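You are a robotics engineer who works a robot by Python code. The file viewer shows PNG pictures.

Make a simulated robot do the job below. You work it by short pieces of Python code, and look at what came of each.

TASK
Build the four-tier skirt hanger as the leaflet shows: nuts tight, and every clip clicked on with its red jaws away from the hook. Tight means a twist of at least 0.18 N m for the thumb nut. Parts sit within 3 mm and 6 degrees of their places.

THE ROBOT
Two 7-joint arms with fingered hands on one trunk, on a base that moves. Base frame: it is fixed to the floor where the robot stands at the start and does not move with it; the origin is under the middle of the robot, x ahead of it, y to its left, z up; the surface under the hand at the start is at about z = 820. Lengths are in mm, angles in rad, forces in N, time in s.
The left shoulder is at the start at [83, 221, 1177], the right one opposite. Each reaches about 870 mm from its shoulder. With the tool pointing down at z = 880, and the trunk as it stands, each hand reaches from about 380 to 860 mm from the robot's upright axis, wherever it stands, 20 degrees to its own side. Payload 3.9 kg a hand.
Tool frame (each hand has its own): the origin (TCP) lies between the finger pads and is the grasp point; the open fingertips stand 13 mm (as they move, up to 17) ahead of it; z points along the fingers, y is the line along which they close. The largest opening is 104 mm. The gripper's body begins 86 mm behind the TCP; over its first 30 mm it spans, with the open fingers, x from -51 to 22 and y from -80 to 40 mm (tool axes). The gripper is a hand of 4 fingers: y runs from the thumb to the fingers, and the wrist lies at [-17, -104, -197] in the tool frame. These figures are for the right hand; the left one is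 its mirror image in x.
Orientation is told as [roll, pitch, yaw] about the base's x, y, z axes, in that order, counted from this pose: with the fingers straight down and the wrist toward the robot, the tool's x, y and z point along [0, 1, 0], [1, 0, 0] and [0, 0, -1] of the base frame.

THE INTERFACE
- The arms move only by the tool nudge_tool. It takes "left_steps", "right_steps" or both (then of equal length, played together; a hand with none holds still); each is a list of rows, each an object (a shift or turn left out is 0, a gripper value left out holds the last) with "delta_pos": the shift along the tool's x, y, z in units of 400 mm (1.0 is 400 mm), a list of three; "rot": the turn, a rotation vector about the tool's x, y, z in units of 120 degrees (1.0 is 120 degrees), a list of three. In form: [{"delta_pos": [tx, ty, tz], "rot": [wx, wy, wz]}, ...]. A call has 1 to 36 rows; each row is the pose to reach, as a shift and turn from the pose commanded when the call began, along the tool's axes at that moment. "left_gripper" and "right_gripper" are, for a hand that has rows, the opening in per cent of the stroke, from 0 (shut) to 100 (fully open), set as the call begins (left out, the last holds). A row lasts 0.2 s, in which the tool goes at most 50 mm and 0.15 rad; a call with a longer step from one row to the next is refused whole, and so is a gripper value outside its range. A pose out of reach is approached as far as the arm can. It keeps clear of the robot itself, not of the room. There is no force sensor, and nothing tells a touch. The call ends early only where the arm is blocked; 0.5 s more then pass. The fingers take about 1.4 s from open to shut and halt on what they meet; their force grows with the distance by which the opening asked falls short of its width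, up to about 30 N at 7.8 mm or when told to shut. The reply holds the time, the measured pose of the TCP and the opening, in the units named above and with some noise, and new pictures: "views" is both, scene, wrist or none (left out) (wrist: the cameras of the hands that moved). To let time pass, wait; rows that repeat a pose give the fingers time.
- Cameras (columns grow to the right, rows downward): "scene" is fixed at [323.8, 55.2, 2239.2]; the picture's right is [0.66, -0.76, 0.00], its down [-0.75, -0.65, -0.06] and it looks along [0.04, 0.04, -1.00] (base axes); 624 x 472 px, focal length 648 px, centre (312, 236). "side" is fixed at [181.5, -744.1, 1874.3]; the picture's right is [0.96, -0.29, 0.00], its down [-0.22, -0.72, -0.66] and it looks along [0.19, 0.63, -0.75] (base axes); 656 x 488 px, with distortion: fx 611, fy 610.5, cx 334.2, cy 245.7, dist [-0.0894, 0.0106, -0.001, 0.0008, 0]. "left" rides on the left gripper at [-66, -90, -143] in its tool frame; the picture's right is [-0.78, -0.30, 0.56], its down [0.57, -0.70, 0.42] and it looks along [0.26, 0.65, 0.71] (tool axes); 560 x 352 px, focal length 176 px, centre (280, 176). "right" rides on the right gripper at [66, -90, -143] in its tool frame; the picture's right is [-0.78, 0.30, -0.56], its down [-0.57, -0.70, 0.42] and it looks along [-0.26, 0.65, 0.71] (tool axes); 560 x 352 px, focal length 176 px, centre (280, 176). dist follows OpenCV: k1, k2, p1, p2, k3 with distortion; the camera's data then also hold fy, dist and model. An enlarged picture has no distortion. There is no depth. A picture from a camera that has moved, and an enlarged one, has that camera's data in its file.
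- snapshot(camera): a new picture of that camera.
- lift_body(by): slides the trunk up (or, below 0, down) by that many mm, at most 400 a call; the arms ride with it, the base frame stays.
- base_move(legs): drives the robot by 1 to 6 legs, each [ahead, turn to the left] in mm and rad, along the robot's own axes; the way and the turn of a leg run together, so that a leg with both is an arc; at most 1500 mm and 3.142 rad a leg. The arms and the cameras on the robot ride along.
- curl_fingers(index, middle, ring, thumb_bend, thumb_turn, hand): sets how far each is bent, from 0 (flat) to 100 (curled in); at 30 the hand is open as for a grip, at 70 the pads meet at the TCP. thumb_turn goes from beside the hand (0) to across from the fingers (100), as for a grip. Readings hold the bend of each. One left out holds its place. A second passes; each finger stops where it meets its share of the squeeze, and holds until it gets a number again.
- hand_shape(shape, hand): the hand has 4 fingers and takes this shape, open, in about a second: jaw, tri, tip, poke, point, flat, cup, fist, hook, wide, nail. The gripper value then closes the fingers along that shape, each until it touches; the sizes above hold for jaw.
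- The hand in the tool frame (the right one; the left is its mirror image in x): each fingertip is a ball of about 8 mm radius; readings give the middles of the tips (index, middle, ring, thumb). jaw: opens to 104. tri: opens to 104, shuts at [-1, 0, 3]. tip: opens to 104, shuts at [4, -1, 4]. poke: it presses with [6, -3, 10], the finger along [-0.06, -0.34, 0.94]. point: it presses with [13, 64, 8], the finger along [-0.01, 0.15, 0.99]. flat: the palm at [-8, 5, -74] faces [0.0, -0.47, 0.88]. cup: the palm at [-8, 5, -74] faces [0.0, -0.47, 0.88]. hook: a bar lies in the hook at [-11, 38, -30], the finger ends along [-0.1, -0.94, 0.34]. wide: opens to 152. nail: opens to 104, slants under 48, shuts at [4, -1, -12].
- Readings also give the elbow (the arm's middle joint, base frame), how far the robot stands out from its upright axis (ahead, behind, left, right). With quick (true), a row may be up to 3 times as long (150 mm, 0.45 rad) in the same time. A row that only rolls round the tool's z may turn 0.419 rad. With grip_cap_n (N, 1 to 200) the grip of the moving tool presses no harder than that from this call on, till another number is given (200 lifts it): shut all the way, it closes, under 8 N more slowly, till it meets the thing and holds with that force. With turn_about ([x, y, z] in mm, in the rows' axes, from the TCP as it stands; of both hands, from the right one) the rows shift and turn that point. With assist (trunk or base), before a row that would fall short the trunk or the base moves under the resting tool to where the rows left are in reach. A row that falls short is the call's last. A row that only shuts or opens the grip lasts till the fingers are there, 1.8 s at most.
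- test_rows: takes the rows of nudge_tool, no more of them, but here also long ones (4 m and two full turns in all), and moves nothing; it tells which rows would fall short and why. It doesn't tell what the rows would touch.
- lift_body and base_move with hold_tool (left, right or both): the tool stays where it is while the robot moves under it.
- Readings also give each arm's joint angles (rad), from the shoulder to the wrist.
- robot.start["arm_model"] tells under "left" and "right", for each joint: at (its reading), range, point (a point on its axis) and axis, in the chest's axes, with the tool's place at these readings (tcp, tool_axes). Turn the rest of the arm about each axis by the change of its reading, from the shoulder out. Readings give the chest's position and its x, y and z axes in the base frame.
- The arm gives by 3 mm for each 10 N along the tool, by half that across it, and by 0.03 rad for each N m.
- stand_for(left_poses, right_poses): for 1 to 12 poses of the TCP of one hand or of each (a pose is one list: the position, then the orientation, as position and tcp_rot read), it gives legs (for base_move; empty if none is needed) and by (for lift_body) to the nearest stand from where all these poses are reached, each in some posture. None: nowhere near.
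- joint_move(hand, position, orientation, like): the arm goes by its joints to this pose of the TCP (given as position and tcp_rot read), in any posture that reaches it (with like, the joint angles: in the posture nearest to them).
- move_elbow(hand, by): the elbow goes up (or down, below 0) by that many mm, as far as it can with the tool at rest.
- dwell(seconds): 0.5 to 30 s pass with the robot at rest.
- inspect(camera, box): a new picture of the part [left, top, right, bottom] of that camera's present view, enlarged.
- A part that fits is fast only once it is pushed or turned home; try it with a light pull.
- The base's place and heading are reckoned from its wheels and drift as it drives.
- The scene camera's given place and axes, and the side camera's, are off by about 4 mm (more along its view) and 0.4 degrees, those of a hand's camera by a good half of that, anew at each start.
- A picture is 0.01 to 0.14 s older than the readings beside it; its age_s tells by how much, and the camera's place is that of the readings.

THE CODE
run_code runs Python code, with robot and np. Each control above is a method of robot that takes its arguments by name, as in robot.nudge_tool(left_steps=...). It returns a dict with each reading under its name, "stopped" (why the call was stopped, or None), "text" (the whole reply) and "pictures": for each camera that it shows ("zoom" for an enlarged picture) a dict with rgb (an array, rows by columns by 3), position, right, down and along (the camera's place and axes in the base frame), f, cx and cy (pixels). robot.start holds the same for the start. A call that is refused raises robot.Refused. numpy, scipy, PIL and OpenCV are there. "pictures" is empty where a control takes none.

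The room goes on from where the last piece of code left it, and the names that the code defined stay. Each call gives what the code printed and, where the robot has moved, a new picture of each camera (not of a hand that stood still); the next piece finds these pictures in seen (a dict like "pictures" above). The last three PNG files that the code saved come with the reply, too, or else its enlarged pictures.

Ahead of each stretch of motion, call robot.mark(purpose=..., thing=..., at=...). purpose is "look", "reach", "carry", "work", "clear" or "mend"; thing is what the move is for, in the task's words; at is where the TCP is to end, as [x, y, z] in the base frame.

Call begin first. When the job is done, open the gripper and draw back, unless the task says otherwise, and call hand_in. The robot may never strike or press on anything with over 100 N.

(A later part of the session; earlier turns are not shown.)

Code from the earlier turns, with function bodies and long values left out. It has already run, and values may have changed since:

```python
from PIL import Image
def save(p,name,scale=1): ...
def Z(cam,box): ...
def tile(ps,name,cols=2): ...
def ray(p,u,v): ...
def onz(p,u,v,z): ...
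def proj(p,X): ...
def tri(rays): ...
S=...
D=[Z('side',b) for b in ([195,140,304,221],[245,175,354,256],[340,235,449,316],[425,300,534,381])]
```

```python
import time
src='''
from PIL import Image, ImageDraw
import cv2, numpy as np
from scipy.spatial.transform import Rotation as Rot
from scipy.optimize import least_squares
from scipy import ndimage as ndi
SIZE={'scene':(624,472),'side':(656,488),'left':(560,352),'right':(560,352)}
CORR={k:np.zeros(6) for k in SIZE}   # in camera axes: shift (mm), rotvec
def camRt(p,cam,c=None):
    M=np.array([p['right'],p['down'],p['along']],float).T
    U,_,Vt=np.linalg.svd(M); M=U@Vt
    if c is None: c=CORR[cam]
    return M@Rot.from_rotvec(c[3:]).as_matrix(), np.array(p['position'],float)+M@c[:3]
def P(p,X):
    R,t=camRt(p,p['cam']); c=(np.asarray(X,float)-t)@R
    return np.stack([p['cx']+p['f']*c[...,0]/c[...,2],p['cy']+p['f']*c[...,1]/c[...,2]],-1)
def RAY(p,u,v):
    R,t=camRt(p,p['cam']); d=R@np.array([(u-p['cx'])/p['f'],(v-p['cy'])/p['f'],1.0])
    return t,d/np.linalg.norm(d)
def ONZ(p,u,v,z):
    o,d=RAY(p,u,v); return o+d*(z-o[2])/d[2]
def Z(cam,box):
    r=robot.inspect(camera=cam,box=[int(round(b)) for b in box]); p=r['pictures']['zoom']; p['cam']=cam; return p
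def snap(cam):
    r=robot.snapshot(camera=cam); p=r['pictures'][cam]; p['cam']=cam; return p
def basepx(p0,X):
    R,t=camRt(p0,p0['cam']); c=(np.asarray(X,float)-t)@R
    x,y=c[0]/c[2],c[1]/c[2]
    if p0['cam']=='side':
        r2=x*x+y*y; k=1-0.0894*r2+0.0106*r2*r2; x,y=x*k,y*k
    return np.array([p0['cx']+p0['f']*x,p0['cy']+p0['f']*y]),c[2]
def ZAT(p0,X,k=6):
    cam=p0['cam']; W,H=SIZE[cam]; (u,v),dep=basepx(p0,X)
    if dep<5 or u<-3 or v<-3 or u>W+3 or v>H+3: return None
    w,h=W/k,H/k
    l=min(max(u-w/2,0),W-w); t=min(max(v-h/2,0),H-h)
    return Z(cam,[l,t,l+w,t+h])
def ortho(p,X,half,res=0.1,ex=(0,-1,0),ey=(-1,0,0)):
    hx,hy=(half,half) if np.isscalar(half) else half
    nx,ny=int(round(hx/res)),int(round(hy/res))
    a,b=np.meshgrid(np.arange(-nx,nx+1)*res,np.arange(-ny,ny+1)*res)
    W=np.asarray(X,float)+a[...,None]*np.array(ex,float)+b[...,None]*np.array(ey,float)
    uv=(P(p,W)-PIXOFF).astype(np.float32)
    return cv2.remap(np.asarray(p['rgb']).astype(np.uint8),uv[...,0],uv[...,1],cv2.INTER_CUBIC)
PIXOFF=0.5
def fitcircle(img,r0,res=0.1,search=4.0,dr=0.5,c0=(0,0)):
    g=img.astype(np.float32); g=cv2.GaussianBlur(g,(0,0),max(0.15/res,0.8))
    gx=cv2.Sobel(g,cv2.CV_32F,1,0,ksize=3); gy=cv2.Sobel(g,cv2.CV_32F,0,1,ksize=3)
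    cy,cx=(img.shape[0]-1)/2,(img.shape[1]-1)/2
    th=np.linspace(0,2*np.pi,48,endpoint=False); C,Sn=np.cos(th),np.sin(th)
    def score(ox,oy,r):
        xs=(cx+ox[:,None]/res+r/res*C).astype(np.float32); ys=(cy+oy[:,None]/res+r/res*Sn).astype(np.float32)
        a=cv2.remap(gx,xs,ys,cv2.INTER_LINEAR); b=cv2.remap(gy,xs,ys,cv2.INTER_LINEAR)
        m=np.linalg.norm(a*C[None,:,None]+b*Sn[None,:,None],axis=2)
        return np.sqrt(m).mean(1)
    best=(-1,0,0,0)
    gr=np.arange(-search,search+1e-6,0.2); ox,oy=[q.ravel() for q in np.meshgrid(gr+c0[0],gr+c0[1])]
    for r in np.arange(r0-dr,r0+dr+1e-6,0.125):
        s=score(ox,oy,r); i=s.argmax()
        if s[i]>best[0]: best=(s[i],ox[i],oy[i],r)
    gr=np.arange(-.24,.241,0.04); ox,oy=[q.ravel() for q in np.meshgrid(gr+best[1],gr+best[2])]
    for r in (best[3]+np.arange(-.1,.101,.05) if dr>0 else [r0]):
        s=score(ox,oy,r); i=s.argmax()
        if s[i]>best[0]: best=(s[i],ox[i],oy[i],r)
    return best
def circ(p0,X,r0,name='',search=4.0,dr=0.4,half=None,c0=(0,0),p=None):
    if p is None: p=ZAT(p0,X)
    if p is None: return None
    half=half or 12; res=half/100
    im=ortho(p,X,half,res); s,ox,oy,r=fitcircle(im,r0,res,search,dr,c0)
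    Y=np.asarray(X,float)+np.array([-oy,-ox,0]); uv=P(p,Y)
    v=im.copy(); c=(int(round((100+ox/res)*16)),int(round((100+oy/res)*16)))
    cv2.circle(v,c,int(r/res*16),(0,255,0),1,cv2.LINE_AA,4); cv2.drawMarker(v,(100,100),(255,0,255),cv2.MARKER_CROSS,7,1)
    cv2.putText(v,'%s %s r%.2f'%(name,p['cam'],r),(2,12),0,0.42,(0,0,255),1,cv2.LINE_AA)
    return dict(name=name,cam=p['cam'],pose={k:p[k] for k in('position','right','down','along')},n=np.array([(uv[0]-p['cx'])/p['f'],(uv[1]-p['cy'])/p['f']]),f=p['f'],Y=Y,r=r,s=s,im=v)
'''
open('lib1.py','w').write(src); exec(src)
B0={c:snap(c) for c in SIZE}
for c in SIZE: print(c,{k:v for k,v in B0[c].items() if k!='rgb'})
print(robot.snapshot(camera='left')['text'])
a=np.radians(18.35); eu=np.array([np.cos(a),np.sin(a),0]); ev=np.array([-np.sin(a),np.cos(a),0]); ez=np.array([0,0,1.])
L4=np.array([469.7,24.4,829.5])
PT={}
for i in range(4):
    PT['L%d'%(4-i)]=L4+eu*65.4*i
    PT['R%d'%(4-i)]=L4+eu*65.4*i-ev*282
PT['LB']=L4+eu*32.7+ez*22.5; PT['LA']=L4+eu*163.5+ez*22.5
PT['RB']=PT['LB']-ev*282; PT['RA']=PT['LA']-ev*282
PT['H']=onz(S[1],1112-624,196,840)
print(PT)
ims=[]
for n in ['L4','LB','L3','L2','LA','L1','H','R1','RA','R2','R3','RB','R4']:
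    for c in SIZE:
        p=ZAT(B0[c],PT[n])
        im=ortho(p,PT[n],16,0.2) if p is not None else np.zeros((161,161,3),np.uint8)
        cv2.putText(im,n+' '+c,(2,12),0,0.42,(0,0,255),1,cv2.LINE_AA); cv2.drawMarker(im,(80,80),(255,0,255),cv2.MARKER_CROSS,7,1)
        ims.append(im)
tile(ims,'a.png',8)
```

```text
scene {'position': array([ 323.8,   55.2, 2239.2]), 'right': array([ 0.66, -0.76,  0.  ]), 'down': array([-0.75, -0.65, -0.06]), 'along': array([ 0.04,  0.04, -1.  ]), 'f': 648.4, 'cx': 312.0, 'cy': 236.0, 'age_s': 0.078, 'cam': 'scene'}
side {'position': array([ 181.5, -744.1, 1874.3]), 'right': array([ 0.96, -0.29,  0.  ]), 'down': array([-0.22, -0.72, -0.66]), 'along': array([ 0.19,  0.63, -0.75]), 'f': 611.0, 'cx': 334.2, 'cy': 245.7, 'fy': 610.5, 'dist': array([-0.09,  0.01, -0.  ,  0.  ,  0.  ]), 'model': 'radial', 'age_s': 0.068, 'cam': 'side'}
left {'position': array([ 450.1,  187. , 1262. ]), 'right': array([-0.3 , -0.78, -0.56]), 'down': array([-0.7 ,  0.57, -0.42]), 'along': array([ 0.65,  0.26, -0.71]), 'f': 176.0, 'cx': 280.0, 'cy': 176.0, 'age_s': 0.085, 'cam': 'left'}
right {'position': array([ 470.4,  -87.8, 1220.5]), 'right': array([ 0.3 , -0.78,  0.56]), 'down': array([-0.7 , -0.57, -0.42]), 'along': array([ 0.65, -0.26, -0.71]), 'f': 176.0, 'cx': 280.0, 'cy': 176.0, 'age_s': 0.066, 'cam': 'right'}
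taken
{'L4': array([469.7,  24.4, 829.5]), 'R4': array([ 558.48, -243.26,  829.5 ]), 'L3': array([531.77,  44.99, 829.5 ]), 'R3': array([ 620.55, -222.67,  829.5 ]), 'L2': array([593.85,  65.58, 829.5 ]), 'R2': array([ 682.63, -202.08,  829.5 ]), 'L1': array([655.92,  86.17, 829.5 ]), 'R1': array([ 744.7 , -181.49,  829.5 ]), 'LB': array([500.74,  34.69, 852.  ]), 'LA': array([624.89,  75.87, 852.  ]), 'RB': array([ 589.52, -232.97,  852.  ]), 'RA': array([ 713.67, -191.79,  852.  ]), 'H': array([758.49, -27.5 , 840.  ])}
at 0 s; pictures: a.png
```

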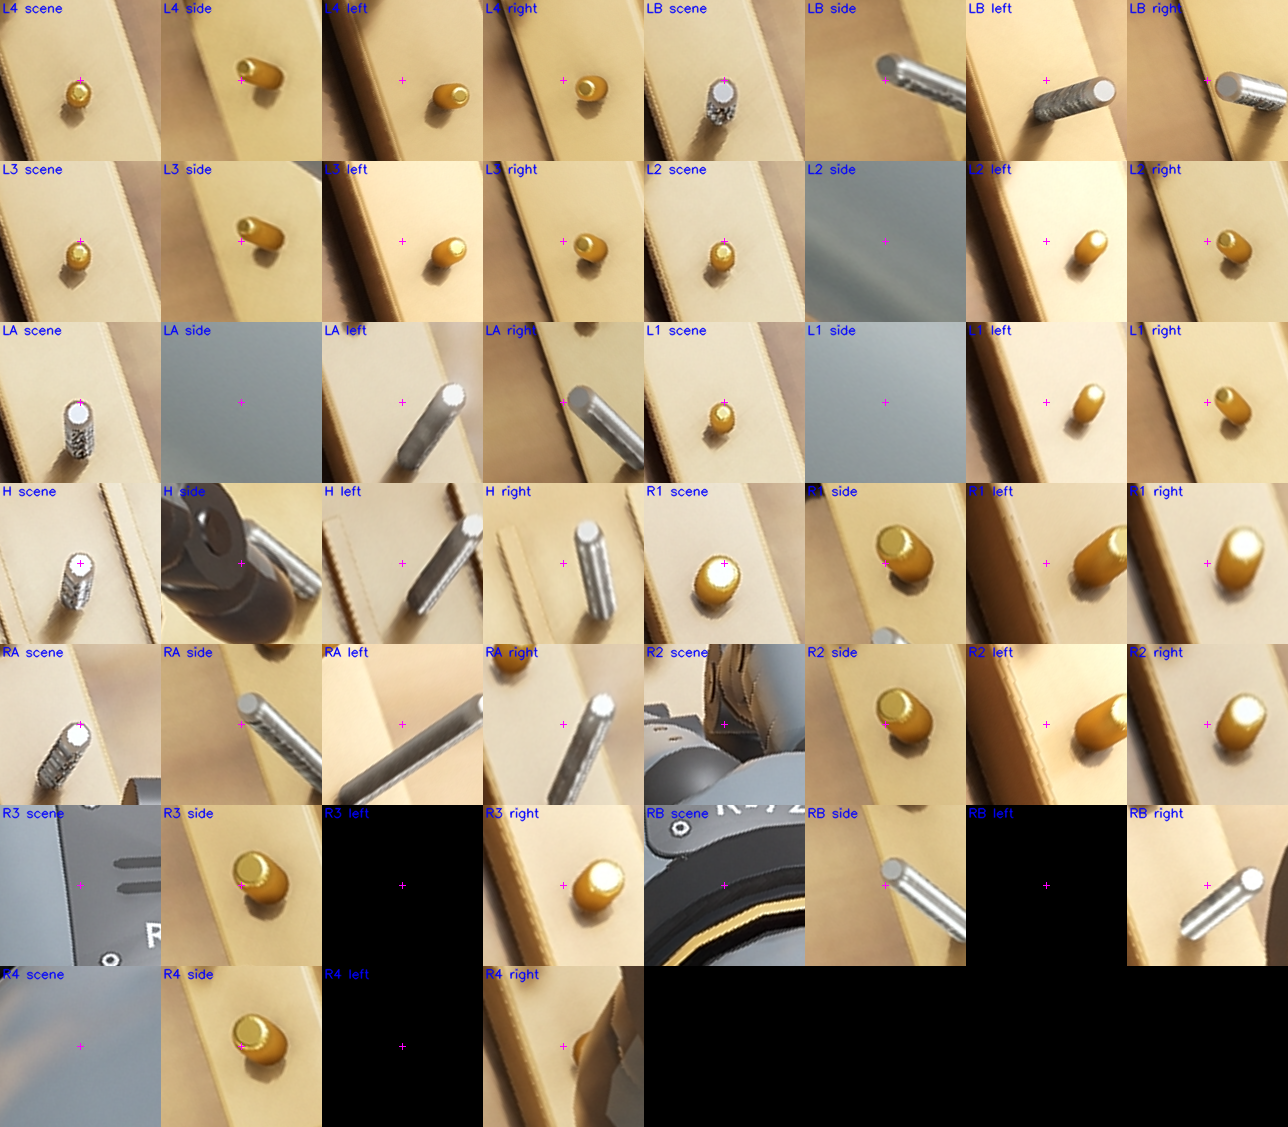

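```python
src='''
OBS=[]
def mkobs(name,p,uv):
    return dict(name=name,cam=p['cam'],pose={k:p[k] for k in('position','right','down','along')},n=np.array([(uv[0]-p['cx'])/p['f'],(uv[1]-p['cy'])/p['f']]),f=p['f'])
CAMS=['scene','side','left','right']
PRI={'scene':[4,4,6,.007,.007,.007],'side':[4,4,6,.007,.007,.007],'left':[2.2,2.2,3,.004,.004,.004],'right':[2.2,2.2,3,.004,.004,.004]}
INST={}
def ikey(o): return (o['cam'],)+tuple(np.round(o['pose']['position'],1))
def BA(obs,extra=None,verbose=True,sig=0.2):
    names=sorted({o['name'] for o in obs}); ix={n:i for i,n in enumerate(names)}
    keys=sorted({ikey(o) for o in obs if o['cam'] in('left','right')}); kx={k:i for i,k in enumerate(keys)}
    x0=np.concatenate([np.concatenate([CORR[c] for c in CAMS]),np.zeros(6*len(keys)),np.concatenate([PT[n] for n in names])])
    Ms=[camRt(o['pose'],o['cam'],np.zeros(6)) for o in obs]
    M=np.array([m[0] for m in Ms]); T=np.array([m[1] for m in Ms]); N=np.array([o['n'] for o in obs])
    ci=np.array([CAMS.index(o['cam']) for o in obs]); pi=np.array([ix[o['name']] for o in obs]); ki=np.array([kx.get(ikey(o),-1) for o in obs])
    w=np.array([o.get('w',1.0) for o in obs]); nk=len(keys); X0=np.array([PT[n] for n in names])
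    def reproj(x):
        c=x[:24].reshape(4,6)[ci]; k=np.vstack([x[24:24+6*nk].reshape(-1,6),np.zeros((1,6))])[ki]; X=x[24+6*nk:].reshape(-1,3)[pi]
        c=c+k
        q=np.einsum('ni,nij->nj',X-T,M)-c[:,:3]; q=Rot.from_rotvec(c[:,3:]).inv().apply(q)
        return (q[:,:2]/q[:,2:]-N)*q[:,2:]**2/np.linalg.norm(q,axis=1)[:,None]
    def f(x):
        X=x[24+6*nk:].reshape(-1,3)
        r=[(reproj(x)*w[:,None]/sig).ravel(),x[:24]/np.concatenate([PRI[c] for c in CAMS]),(x[24:24+6*nk].reshape(-1,6)/[.4,.4,.4,.001,.001,.001]).ravel(),(X-X0).ravel()/100]
        if extra: r.append(np.array(extra({n:X[ix[n]] for n in names})))
        return np.concatenate(r)
    xs=np.concatenate([np.tile([1,1,1,.002,.002,.002],4+nk),np.ones(3*len(names))])
    s=least_squares(f,x0,x_scale=xs,loss='soft_l1',f_scale=2.0)
    for i,c in enumerate(CAMS): CORR[c]=s.x[6*i:6*i+6]
    for k in keys: INST[k]=s.x[24+6*kx[k]:30+6*kx[k]]
    for n in names: PT[n]=s.x[24+6*nk:].reshape(-1,3)[ix[n]]
    e=np.linalg.norm(reproj(s.x),axis=1)
    if verbose:
        print('rms',np.sqrt((e**2).mean()),'worst',[(obs[i]['name'],obs[i]['cam'],round(e[i],2)) for i in np.argsort(-e)[:6]])
        for c in CAMS: print(c,CORR[c][:3],np.degrees(CORR[c][3:]))
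    cov=np.linalg.pinv(s.jac.T@s.jac); sd=np.sqrt(np.diag(cov))[24+6*nk:].reshape(-1,3)
    return {n:sd[ix[n]] for n in names}
'''
open('lib2.py','w').write(src); exec(src)
picks={'L4':[(79,92),(245,67),(459,95),(585,88)],'LB':[(723,92),(886,66),(1104,91),(1226,84)],
'L3':[(79,252),(245,227),(456,246),(583,243)],'L2':[(723,252),None,(1098,239),(1225,239)],
'LA':[(78,413),None,(454,394),(580,398)],'L1':[(723,412),None,(1096,392),(1224,396)],
'H':[(80,565),None,(471,524),(587,531)],'R1':[(719,573),(891,540),(1122,541),(1244,544)],
'RA':[(77,735),(248,705),None,(602,705)],'R2':[None,(892,702),None,(1247,711)],'R3':[None,(249,866),None,(604,875)],'RB':[None,(893,869),None,(1252,879)],'R4':[None,(248,1030),None,None]}
OBS=[]
for n,l in picks.items():
    for c,q in zip(CAMS,l):
        if q is None: continue
        Y=PT[n]+np.array([-(q[1]%161-80)*.2,-(q[0]%161-80)*.2,0])
        p=ZAT(B0[c],PT[n]); OBS.append(mkobs(n,p,P(p,Y)))
def extra(X):
    r=[(X[n][2]-X['L4'][2])/.1 for n in['L1','L2','L3','R1','R2','R3','R4']]+[(X[n][2]-X['LB'][2])/.1 for n in['LA','RA','RB']]
    return r
sd=BA(OBS,extra)
for n in picks: print(n,PT[n],sd[n])
# further points
p=B0['scene']
for n,(u,v) in dict(N1=(357,155),N2=(279,248),N3=(330,268),N4=(389,283),N5=(468,330)).items(): PT[n]=ONZ(p,u,v,822)
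PT['HK']=ONZ(S[3]|{'cam':'scene'},961-624,784-472,820)
for i,(u,v) in enumerate([(940,385),(992,278),(1044,171),(1096,65)]): PT['rb%d'%(i+1)]=ONZ(S[5]|{'cam':'scene'},u-624,v,832)
for i,(u,v) in enumerate([(123,195),(215,159),(305,124),(393,89)]): PT['rs%d'%(i+1)]=ONZ(D[0]|{'cam':'side'},u,v,832)
PT['s1a']=ONZ(D[0]|{'cam':'side'},565,151,832);PT['s2a']=ONZ(D[0]|{'cam':'side'},651,116,832)
PT['s1b']=ONZ(D[1]|{'cam':'side'},1076-656,118,832);PT['s2b']=ONZ(D[1]|{'cam':'side'},1166-656,79,832)
def montage(names,cams=CAMS,half=16,cols=8,fn='a.png',B=None):
    B=B or B0; ims=[]
    for n in names:
        for c in cams:
            p=ZAT(B[c],PT[n])
            im=ortho(p,PT[n],half,half/80) if p is not None else np.zeros((161,161,3),np.uint8)
            cv2.putText(im,n+' '+c,(2,12),0,0.42,(0,0,255),1,cv2.LINE_AA); cv2.drawMarker(im,(80,80),(255,0,255),cv2.MARKER_CROSS,7,1)
            ims.append(im)
    tile(ims,fn,cols)
montage(['N1','N2','N3','N4','N5','HK','rb1','rb2','rb3','rb4','rs1','rs2','rs3','rs4','s1a','s2a','s1b','s2b'])
```

```text
rms 0.13855332411549529 worst [('RA', 'side', np.float64(0.29)), ('R2', 'side', np.float64(0.27)), ('LA', 'right', np.float64(0.25)), ('R2', 'right', np.float64(0.25)), ('RA', 'right', np.float64(0.23)), ('LB', 'right', np.float64(0.22))]
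scene [ 0.1  -0.11 -1.22] [-0.16  0.24 -0.04]
side [ 0.41 -1.12  1.81] [ 0.02 -0.11 -0.01]
left [0.42 0.71 2.9 ] [ 0.07  0.14 -0.1 ]
right [ 1.17  0.29 -2.07] [ 0.1  -0.04  0.11]
L4 [467.52  17.79 840.96] [2.1  1.75 3.16]
LB [498.3   28.12 863.62] [2.12 1.73 3.05]
L3 [529.31  38.32 840.94] [2.19 1.76 3.16]
L2 [590.86  58.79 840.97] [2.31 1.8  3.16]
LA [621.59  69.12 863.61] [2.36 1.8  3.05]
L1 [652.54  79.19 840.97] [2.47 1.85 3.16]
H [755.76 -33.6  853.58] [2.76 1.86 3.14]
R1 [ 741.4  -186.05  840.96] [2.79 2.04 3.16]
RA [ 710.22 -196.46  863.62] [2.66 2.01 3.05]
R2 [ 679.74 -206.76  840.97] [2.58 2.03 3.16]
R3 [ 618.22 -227.12  840.95] [2.4  2.03 3.15]
RB [ 586.84 -237.61  863.62] [2.3  2.02 3.05]
R4 [ 556.28 -247.41  840.96] [2.24 2.03 3.16]
at 0 s; pictures: a.png
```

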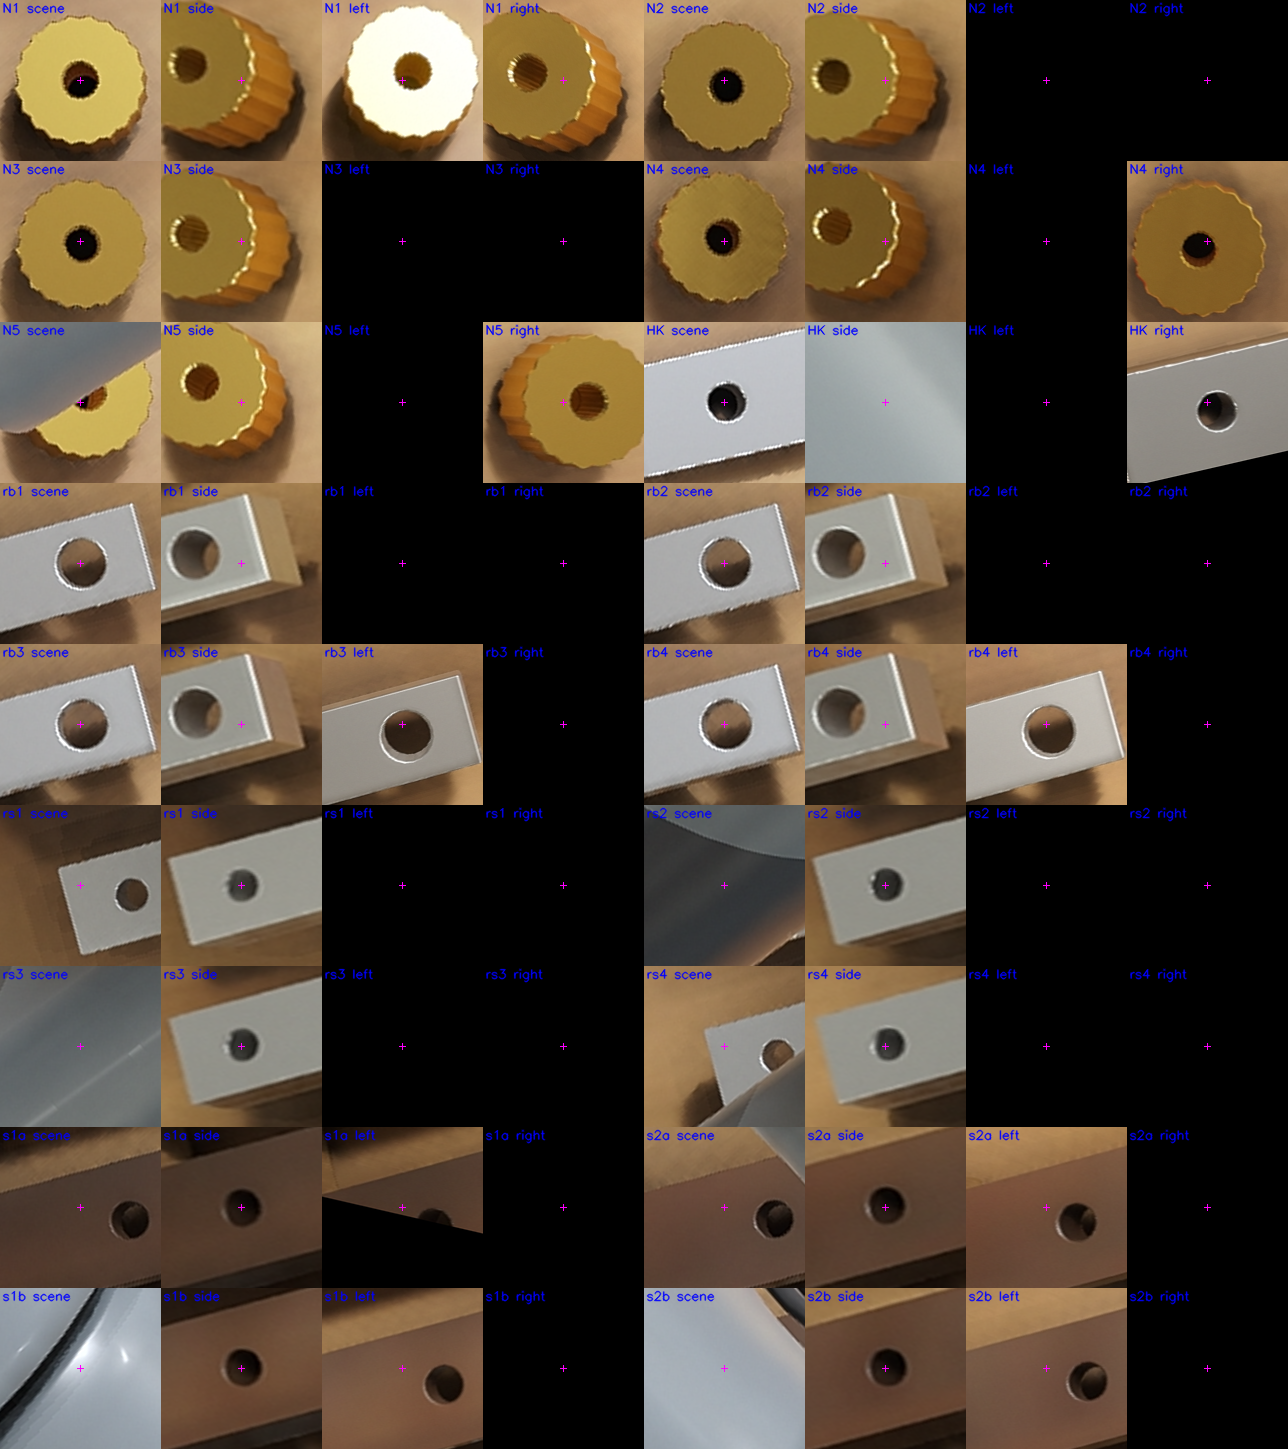

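```python
picks2={'N1':[(81,79),(187,65),(412,71),(527,73)],'N2':[(727,86),(831,76),None,None],'N3':[(82,244),(189,233),None,None],'N4':[(722,237),(832,227),None,(1199,250)],
'N5':[None,(200,381),None,(588,401)],'HK':[(727,402),None,None,(1217,411)],
'rb1':[(81,562),(195,553),None,None],'rb2':[(725,562),(840,552),None,None],'rb3':[(82,723),(196,713),(406,736),None],'rb4':[(726,723),(840,712),(1049,731),None],
'rs1':[(132,894),(241,885),None,None],'rs4':[(777,1055),(887,1044),None,None],'s1a':[(129,1220),(241,1207),None,None],'s2a':[(773,1218),(885,1205),(1076,1222),None],'s1b':[None,(241,1367),(444,1384),None],'s2b':[None,(886,1367),(1087,1381),None]}
for n,l in picks2.items():
    for c,q in zip(CAMS,l):
        if q is None: continue
        Y=PT[n]+np.array([-(q[1]%161-80)*.2,-(q[0]%161-80)*.2,0])
        p=ZAT(B0[c],PT[n]); OBS.append(mkobs(n,p,P(p,Y)))
def extra(X):
    r=[(X[n][2]-X['L4'][2])/.1 for n in['L1','L2','L3','R1','R2','R3','R4']]+[(X[n][2]-X['LB'][2])/.1 for n in['LA','RA','RB']]
    r+=[(X[n][2]-X['N1'][2])/.1 for n in['N2','N3','N4','N5']]+[(X[n][2]-X['rb1'][2])/.1 for n in['rb2','rb3','rb4','rs1','rs4']]+[(X[n][2]-X['s1a'][2])/.1 for n in['s1b','s2a','s2b']]
    return r
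sd=BA(OBS,extra)
RAD={'N':3.5,'HK':3.9,'rb':5.0,'rs':3.3,'s':3.9}
ims=[]
for o in OBS:
    n=o['name']
    r0={'N':3.5,'H':3.9 if n=='HK' else 2.1,'r':5.0 if n[1:2]=='b' else 3.3,'s':3.9,'L':2.1 if n[1:2] in 'AB' else 1.2,'R':2.1 if n[1:2] in 'AB' else 2.5}[n[0]]
    q=circ(B0[o['cam']],PT[n],r0,n,search=0.6,dr=0.25,half=8); ims.append(q['im'][20:180,20:180] if False else q['im']); o['auto']=q
tile([cv2.resize(i,(150,150),interpolation=cv2.INTER_AREA) for i in ims],'a.png',10)
for n in sd: print(n,PT[n],sd[n])
```

```text
rms 0.1215472712163769 worst [('R2', 'side', np.float64(0.3)), ('R2', 'right', np.float64(0.28)), ('L3', 'side', np.float64(0.26)), ('LB', 'right', np.float64(0.26)), ('RA', 'right', np.float64(0.25)), ('RA', 'side', np.float64(0.23))]
scene [ 0.6  -0.52 -1.41] [-0.18  0.2  -0.01]
side [ 0.83 -0.66  1.9 ] [ 0.04 -0.16 -0.03]
left [0.62 0.95 2.55] [ 0.08  0.11 -0.06]
right [ 1.08  0.09 -2.4 ] [ 0.05 -0.06  0.1 ]
H [755.15 -33.43 853.73] [2.49 1.75 2.96]
HK [ 428.76 -232.    829.79] [1.87 1.93 3.36]
L1 [652.05  79.38 841.09] [2.25 1.72 2.96]
L2 [590.38  59.02 841.09] [2.09 1.67 2.96]
L3 [528.8   38.58 841.05] [1.97 1.63 2.96]
L4 [467.02  18.07 841.07] [1.88 1.62 2.96]
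LA [621.11  69.32 863.74] [2.15 1.68 2.88]
LB [497.8   28.38 863.74] [1.91 1.61 2.88]
N1 [584.63 144.02 835.91] [2.13 1.78 2.98]
N2 [318.44 138.45 835.93] [1.89 1.77 2.98]
N3 [358.88  26.79 835.92] [1.83 1.63 2.98]
N4 [419.37 -90.03 835.9 ] [1.83 1.64 2.98]
N5 [ 455.6  -286.04  835.92] [1.9  1.99 2.98]
R1 [ 740.76 -185.79  841.08] [2.46 1.91 2.96]
R2 [ 679.19 -206.5   841.09] [2.29 1.9  2.96]
R3 [ 617.7  -226.88  841.06] [2.14 1.9  2.96]
R4 [ 555.83 -247.19  841.07] [2.02 1.92 2.96]
RA [ 709.61 -196.22  863.74] [2.36 1.9  2.88]
RB [ 586.35 -237.39  863.74] [2.06 1.9  2.88]
rb1 [303.68 185.18 843.47] [1.92 1.85 2.97]
rb2 [345.17 196.46 843.46] [1.92 1.86 2.97]
rb3 [386.61 207.72 843.48] [1.93 1.87 2.97]
rb4 [428.12 218.91 843.47] [1.96 1.89 2.97]
rs1 [230.37 455.15 843.48] [2.26 2.66 2.97]
rs4 [354.76 489.03 843.47] [2.24 2.74 2.97]
s1a [415.89 427.95 843.41] [2.18 2.52 3.  ]
s1b [449.81 302.52 843.42] [2.05 2.13 3.  ]
s2a [457.5  439.25 843.4 ] [2.21 2.57 3.  ]
s2b [491.27 313.8  843.41] [2.11 2.17 3.  ]
at 0 s; pictures: a.png
```

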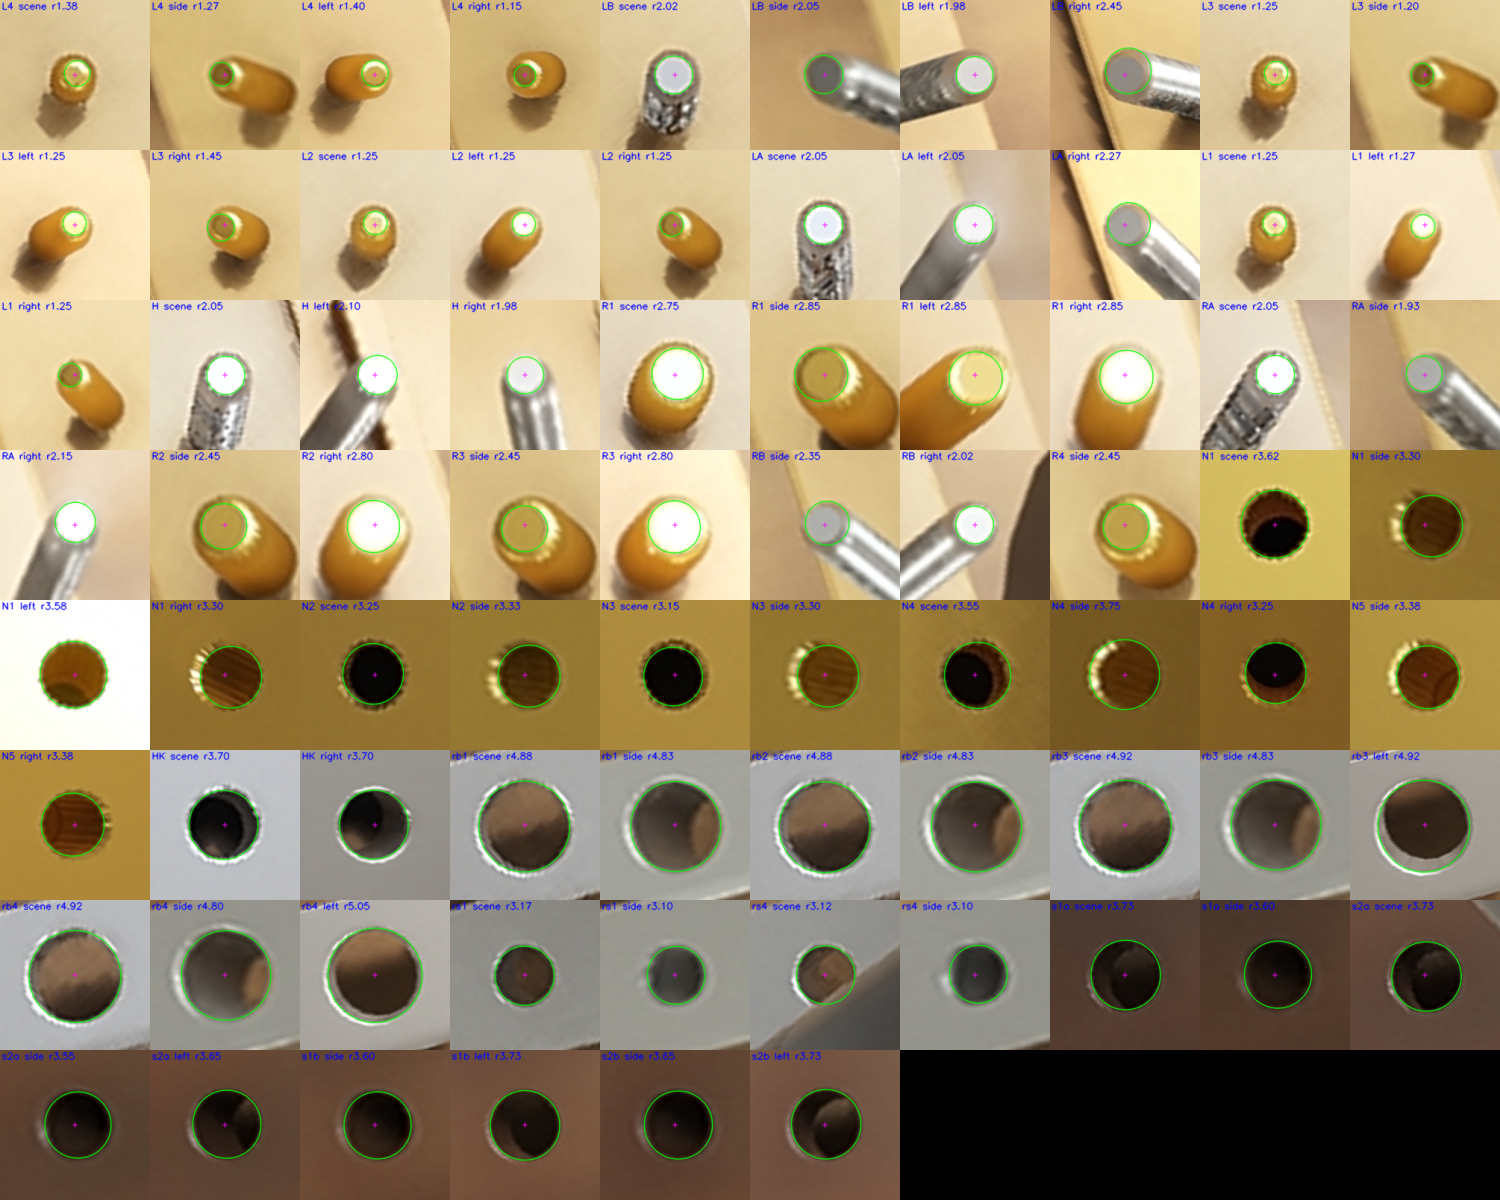

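```python
src='''
def mosaic(p0,X,half,res,ex=(0,-1,0),ey=(-1,0,0),k=6):
    cam=p0['cam']; W,H=SIZE[cam]
    hx,hy=(half,half) if np.isscalar(half) else half
    nx,ny=int(round(hx/res)),int(round(hy/res))
    a,b=np.meshgrid(np.arange(-nx,nx+1)*res,np.arange(-ny,ny+1)*res)
    Wd=np.asarray(X,float)+a[...,None]*np.array(ex,float)+b[...,None]*np.array(ey,float)
    R,t=camRt(p0,cam); c=(Wd-t)@R; x,y=c[...,0]/c[...,2],c[...,1]/c[...,2]
    if cam=='side':
        r2=x*x+y*y; kk=1-0.0894*r2+0.0106*r2*r2; x,y=x*kk,y*kk
    u=p0['cx']+p0['f']*x; v=p0['cy']+p0['f']*y
    todo=(c[...,2]>5)&(u>1)&(v>1)&(u<W-1)&(v<H-1); out=np.zeros(a.shape+(3,),np.uint8)
    if not todo.any(): return out
    w,h=W/k,H/k; u0,u1,v0,v1=u[todo].min()-2,u[todo].max()+2,v[todo].min()-2,v[todo].max()+2
    nu=max(1,int(np.ceil((u1-u0-w)/(w-8)))+1); nv=max(1,int(np.ceil((v1-v0-h)/(h-8)))+1)
    for l in (np.linspace(u0,u1-w,nu) if nu>1 else [(u0+u1-w)/2]):
        for tt in (np.linspace(v0,v1-h,nv) if nv>1 else [(v0+v1-h)/2]):
            l_=min(max(l,0),W-w); t_=min(max(tt,0),H-h)
            if not (todo&(u>l_)&(u<l_+w)&(v>t_)&(v<t_+h)).any(): continue
            p=Z(cam,[l_,t_,l_+w,t_+h]); uv=(P(p,Wd)-PIXOFF).astype(np.float32)
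            m=todo&(uv[...,0]>1)&(uv[...,1]>1)&(uv[...,0]<p['rgb'].shape[1]-2)&(uv[...,1]<p['rgb'].shape[0]-2)
            out[m]=cv2.remap(np.asarray(p['rgb']).astype(np.uint8),uv[...,0],uv[...,1],cv2.INTER_CUBIC)[m]; todo&=~m
    return out
def ticks(im,res,step=5,label=None,lines=False):
    im=im.copy(); H,W=im.shape[:2]; cx,cy=(W-1)//2,(H-1)//2; ov=im.copy()
    for k in range(-400,401):
        x=int(round(cx+k*step/res)); y=int(round(cy+k*step/res))
        if 0<=x<W:
            cv2.line(im,(x,H-1),(x,H-7),(0,255,255),1); cv2.line(ov,(x,0),(x,H),(0,255,255),1)
            if k%2==0: cv2.putText(im,str(k*step),(x-8,H-10),0,0.35,(0,255,255),1,cv2.LINE_AA)
        if 0<=y<H:
            cv2.line(im,(0,y),(6,y),(0,255,255),1); cv2.line(ov,(0,y),(W,y),(0,255,255),1)
            if k%2==0: cv2.putText(im,str(-k*step),(8,y+4),0,0.35,(0,255,255),1,cv2.LINE_AA)
    if lines: im=cv2.addWeighted(im,0.8,ov,0.2,0)
    cv2.drawMarker(im,(cx,cy),(255,0,255),cv2.MARKER_CROSS,9,1)
    if label: cv2.putText(im,label,(30,14),0,0.45,(0,0,255),1,cv2.LINE_AA)
    return im
def U(deg): return np.array([np.cos(np.radians(deg)),np.sin(np.radians(deg)),0.])
ez=np.array([0,0,1.])
'''
open('lib3.py','w').write(src); exec(src)
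t=time.time()
im=mosaic(B0['scene'],[500,90,835],(470,340),0.6,k=4); print(time.time()-t)
Image.fromarray(ticks(im,0.6,25,lines=True)).save('a.png')
# vertical sections through the pins / studs
ims=[]
for n,c in [('RB','side'),('R4','side'),('L4','side'),('LB','left'),('H','left'),('N3','side')]:
    d=PT[n]-B0[c]['position']; d[2]=0; d/=np.linalg.norm(d); ex=np.cross(d,ez)
    X=PT[n].copy(); X[2]=840
    ims.append(ticks(mosaic(B0[c],X,(20,30),0.125,ex,-ez),0.125,5,n+' '+c+' z0=840'))
tile(ims,'b.png',3)
```

```text
24.293832063674927
at 0 s; pictures: a.png, b.png
```

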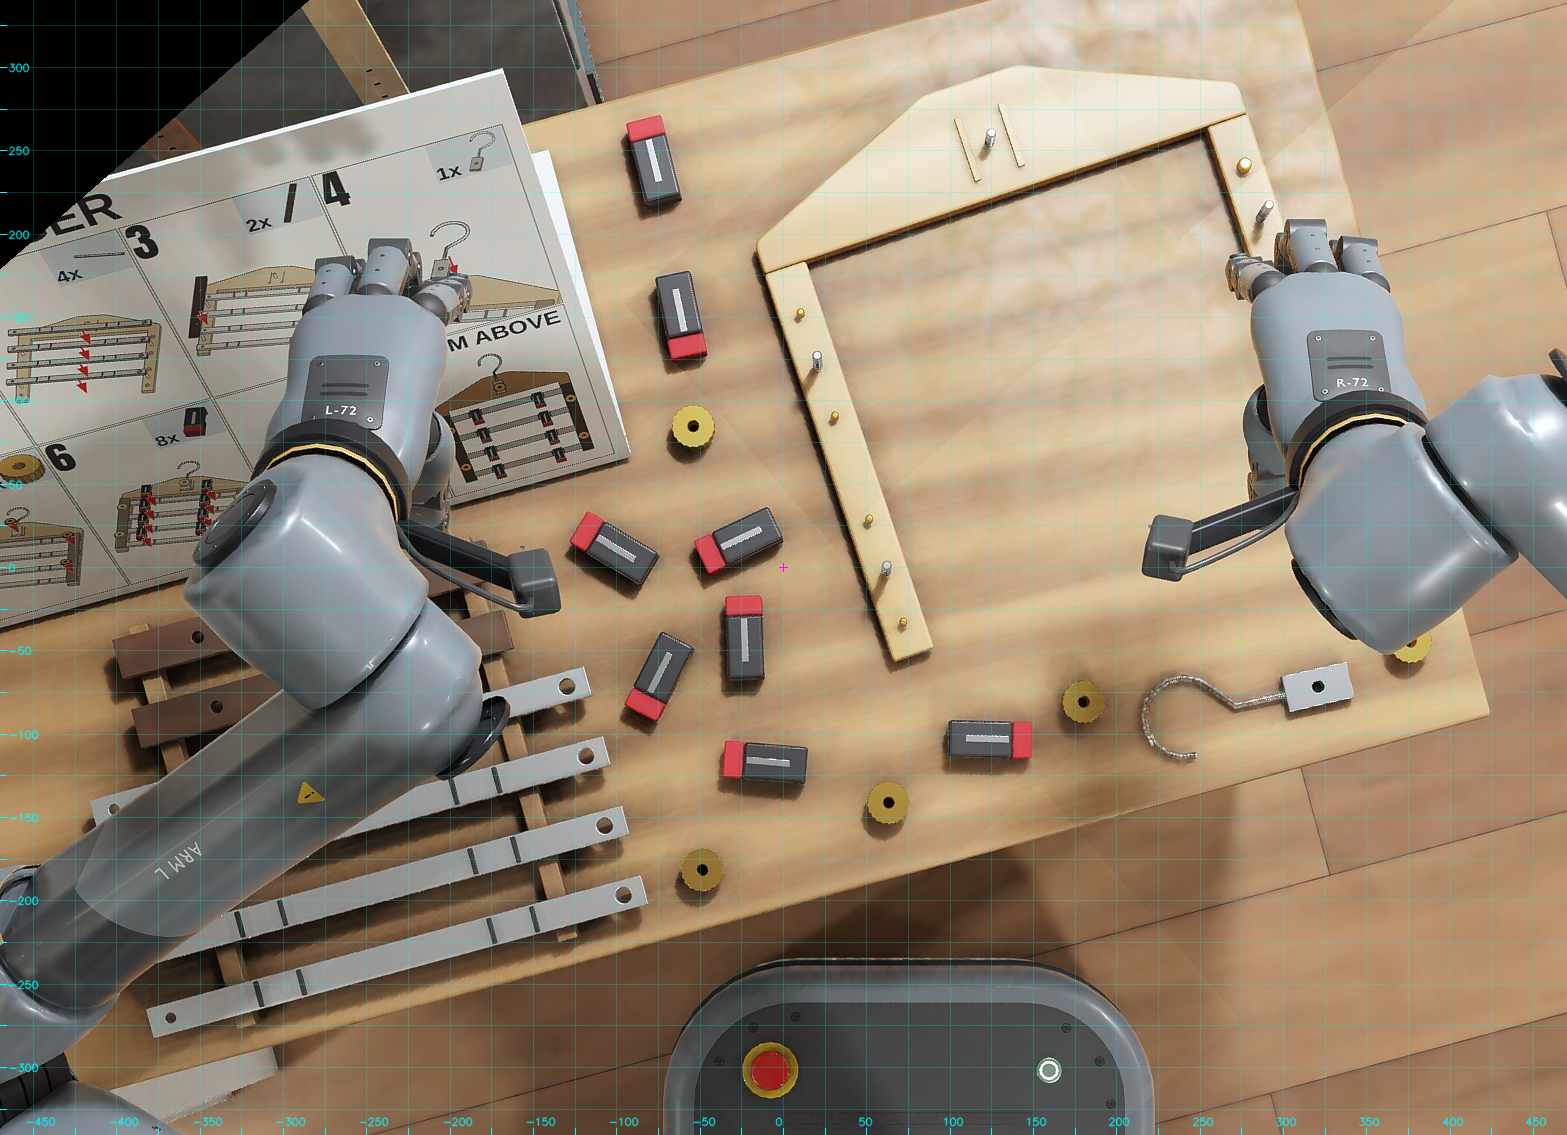

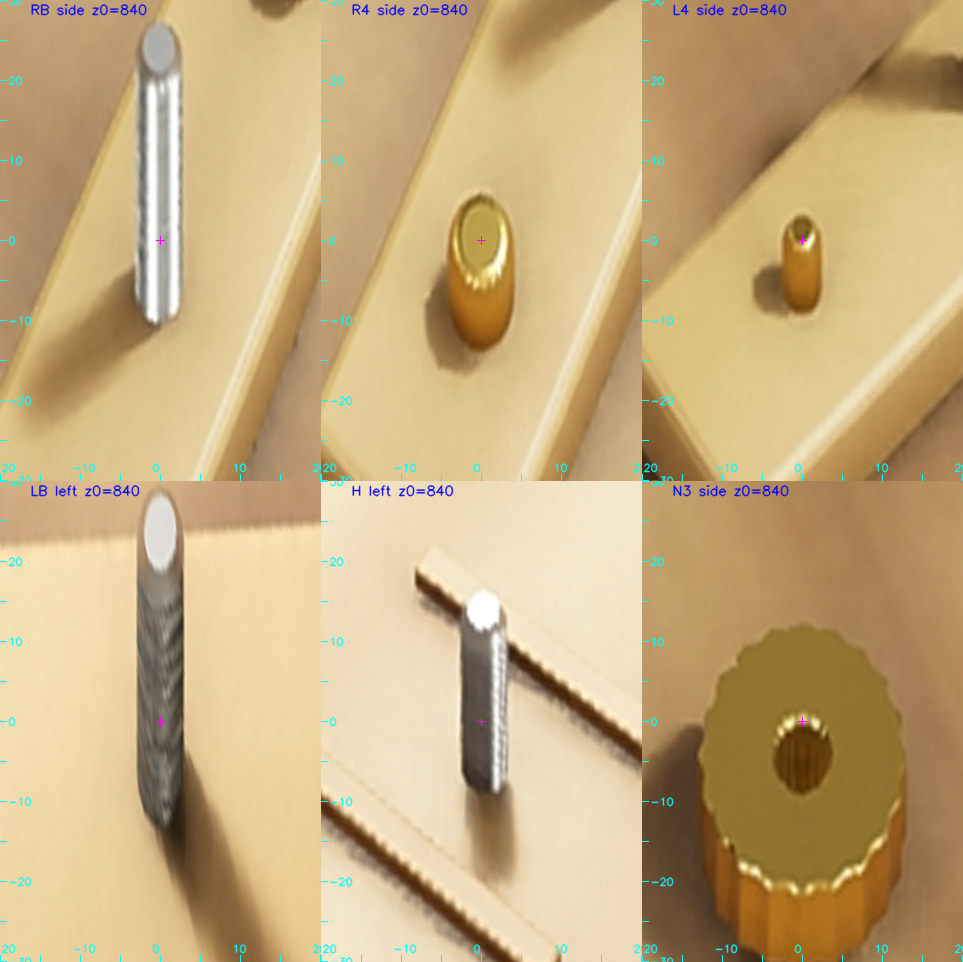

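```python
def px2w(u,v,z=835): # from mosaic a.png
    Y=np.array([500-(v-567)*.6,90-(u-783)*.6,835.]); o=camRt(B0['scene'],'scene')[1]; d=Y-o; return o+d*(z-o[2])/d[2]
# clip: red end, black end
CL0={1:((644,117),(662,205)),2:((688,358),(673,273)),3:((580,528),(650,568)),4:((703,555),(776,524)),5:((744,596),(745,680)),6:((641,714),(679,640)),7:((724,759),(807,765)),8:((1032,741),(950,738))}
CL={}
for k,(r_,b_) in CL0.items():
    a_,b_=px2w(*r_,838),px2w(*b_,838); d=b_-a_; CL[k]=dict(c=(a_+b_)/2,yaw=np.degrees(np.arctan2(d[1],d[0])))
    print(k,CL[k],np.linalg.norm(d))
ims=[]
for k,c in [(7,'scene'),(7,'side'),(7,'left'),(8,'scene'),(8,'side'),(8,'right'),(6,'scene'),(6,'side'),(6,'left')]:
    e=U(CL[k]['yaw']); ims.append(ticks(mosaic(B0[c],CL[k]['c'],(36,28),0.16,e,np.cross(e,ez)),0.16,5,'%d %s'%(k,c)))
tile(ims,'a.png',3)
ps=[ZAT(B0[c],CL[k]['c']) for k,c in[(6,'side'),(5,'side'),(1,'right'),(4,'right')]]
tile([cv2.resize(p['rgb'],None,fx=1.3,fy=1.3,interpolation=cv2.INTER_CUBIC) for p in ps],'b.png')
```

```text
1 {'c': array([742.71, 167.76, 838.  ]), 'yaw': np.float64(-168.4398692057823)} 53.77820586355309
2 {'c': array([650.2 , 151.29, 838.  ]), 'yaw': np.float64(10.00797980144137)} 51.67750062425927
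3 {'c': array([511.  , 190.51, 838.  ]), 'yaw': np.float64(-119.74488129694225)} 48.27030498790246
4 {'c': array([516.09, 115.97, 838.  ]), 'yaw': np.float64(-66.99112991717716)} 47.484152079164616
5 {'c': array([457.12, 112.98, 838.  ]), 'yaw': np.float64(-179.31793960682734)} 50.29599720877394
6 {'c': array([433.77, 163.57, 838.  ]), 'yaw': np.float64(-27.181111085477255)} 49.80539763440196
7 {'c': array([382.88, 100.4 , 838.  ]), 'yaw': np.float64(-94.13467137373647)} 49.82338766483679
8 {'c': array([396.35, -34.61, 838.  ]), 'yaw': np.float64(87.90474743537617)} 49.12784020308325
at 0 s; pictures: a.png, b.png
```

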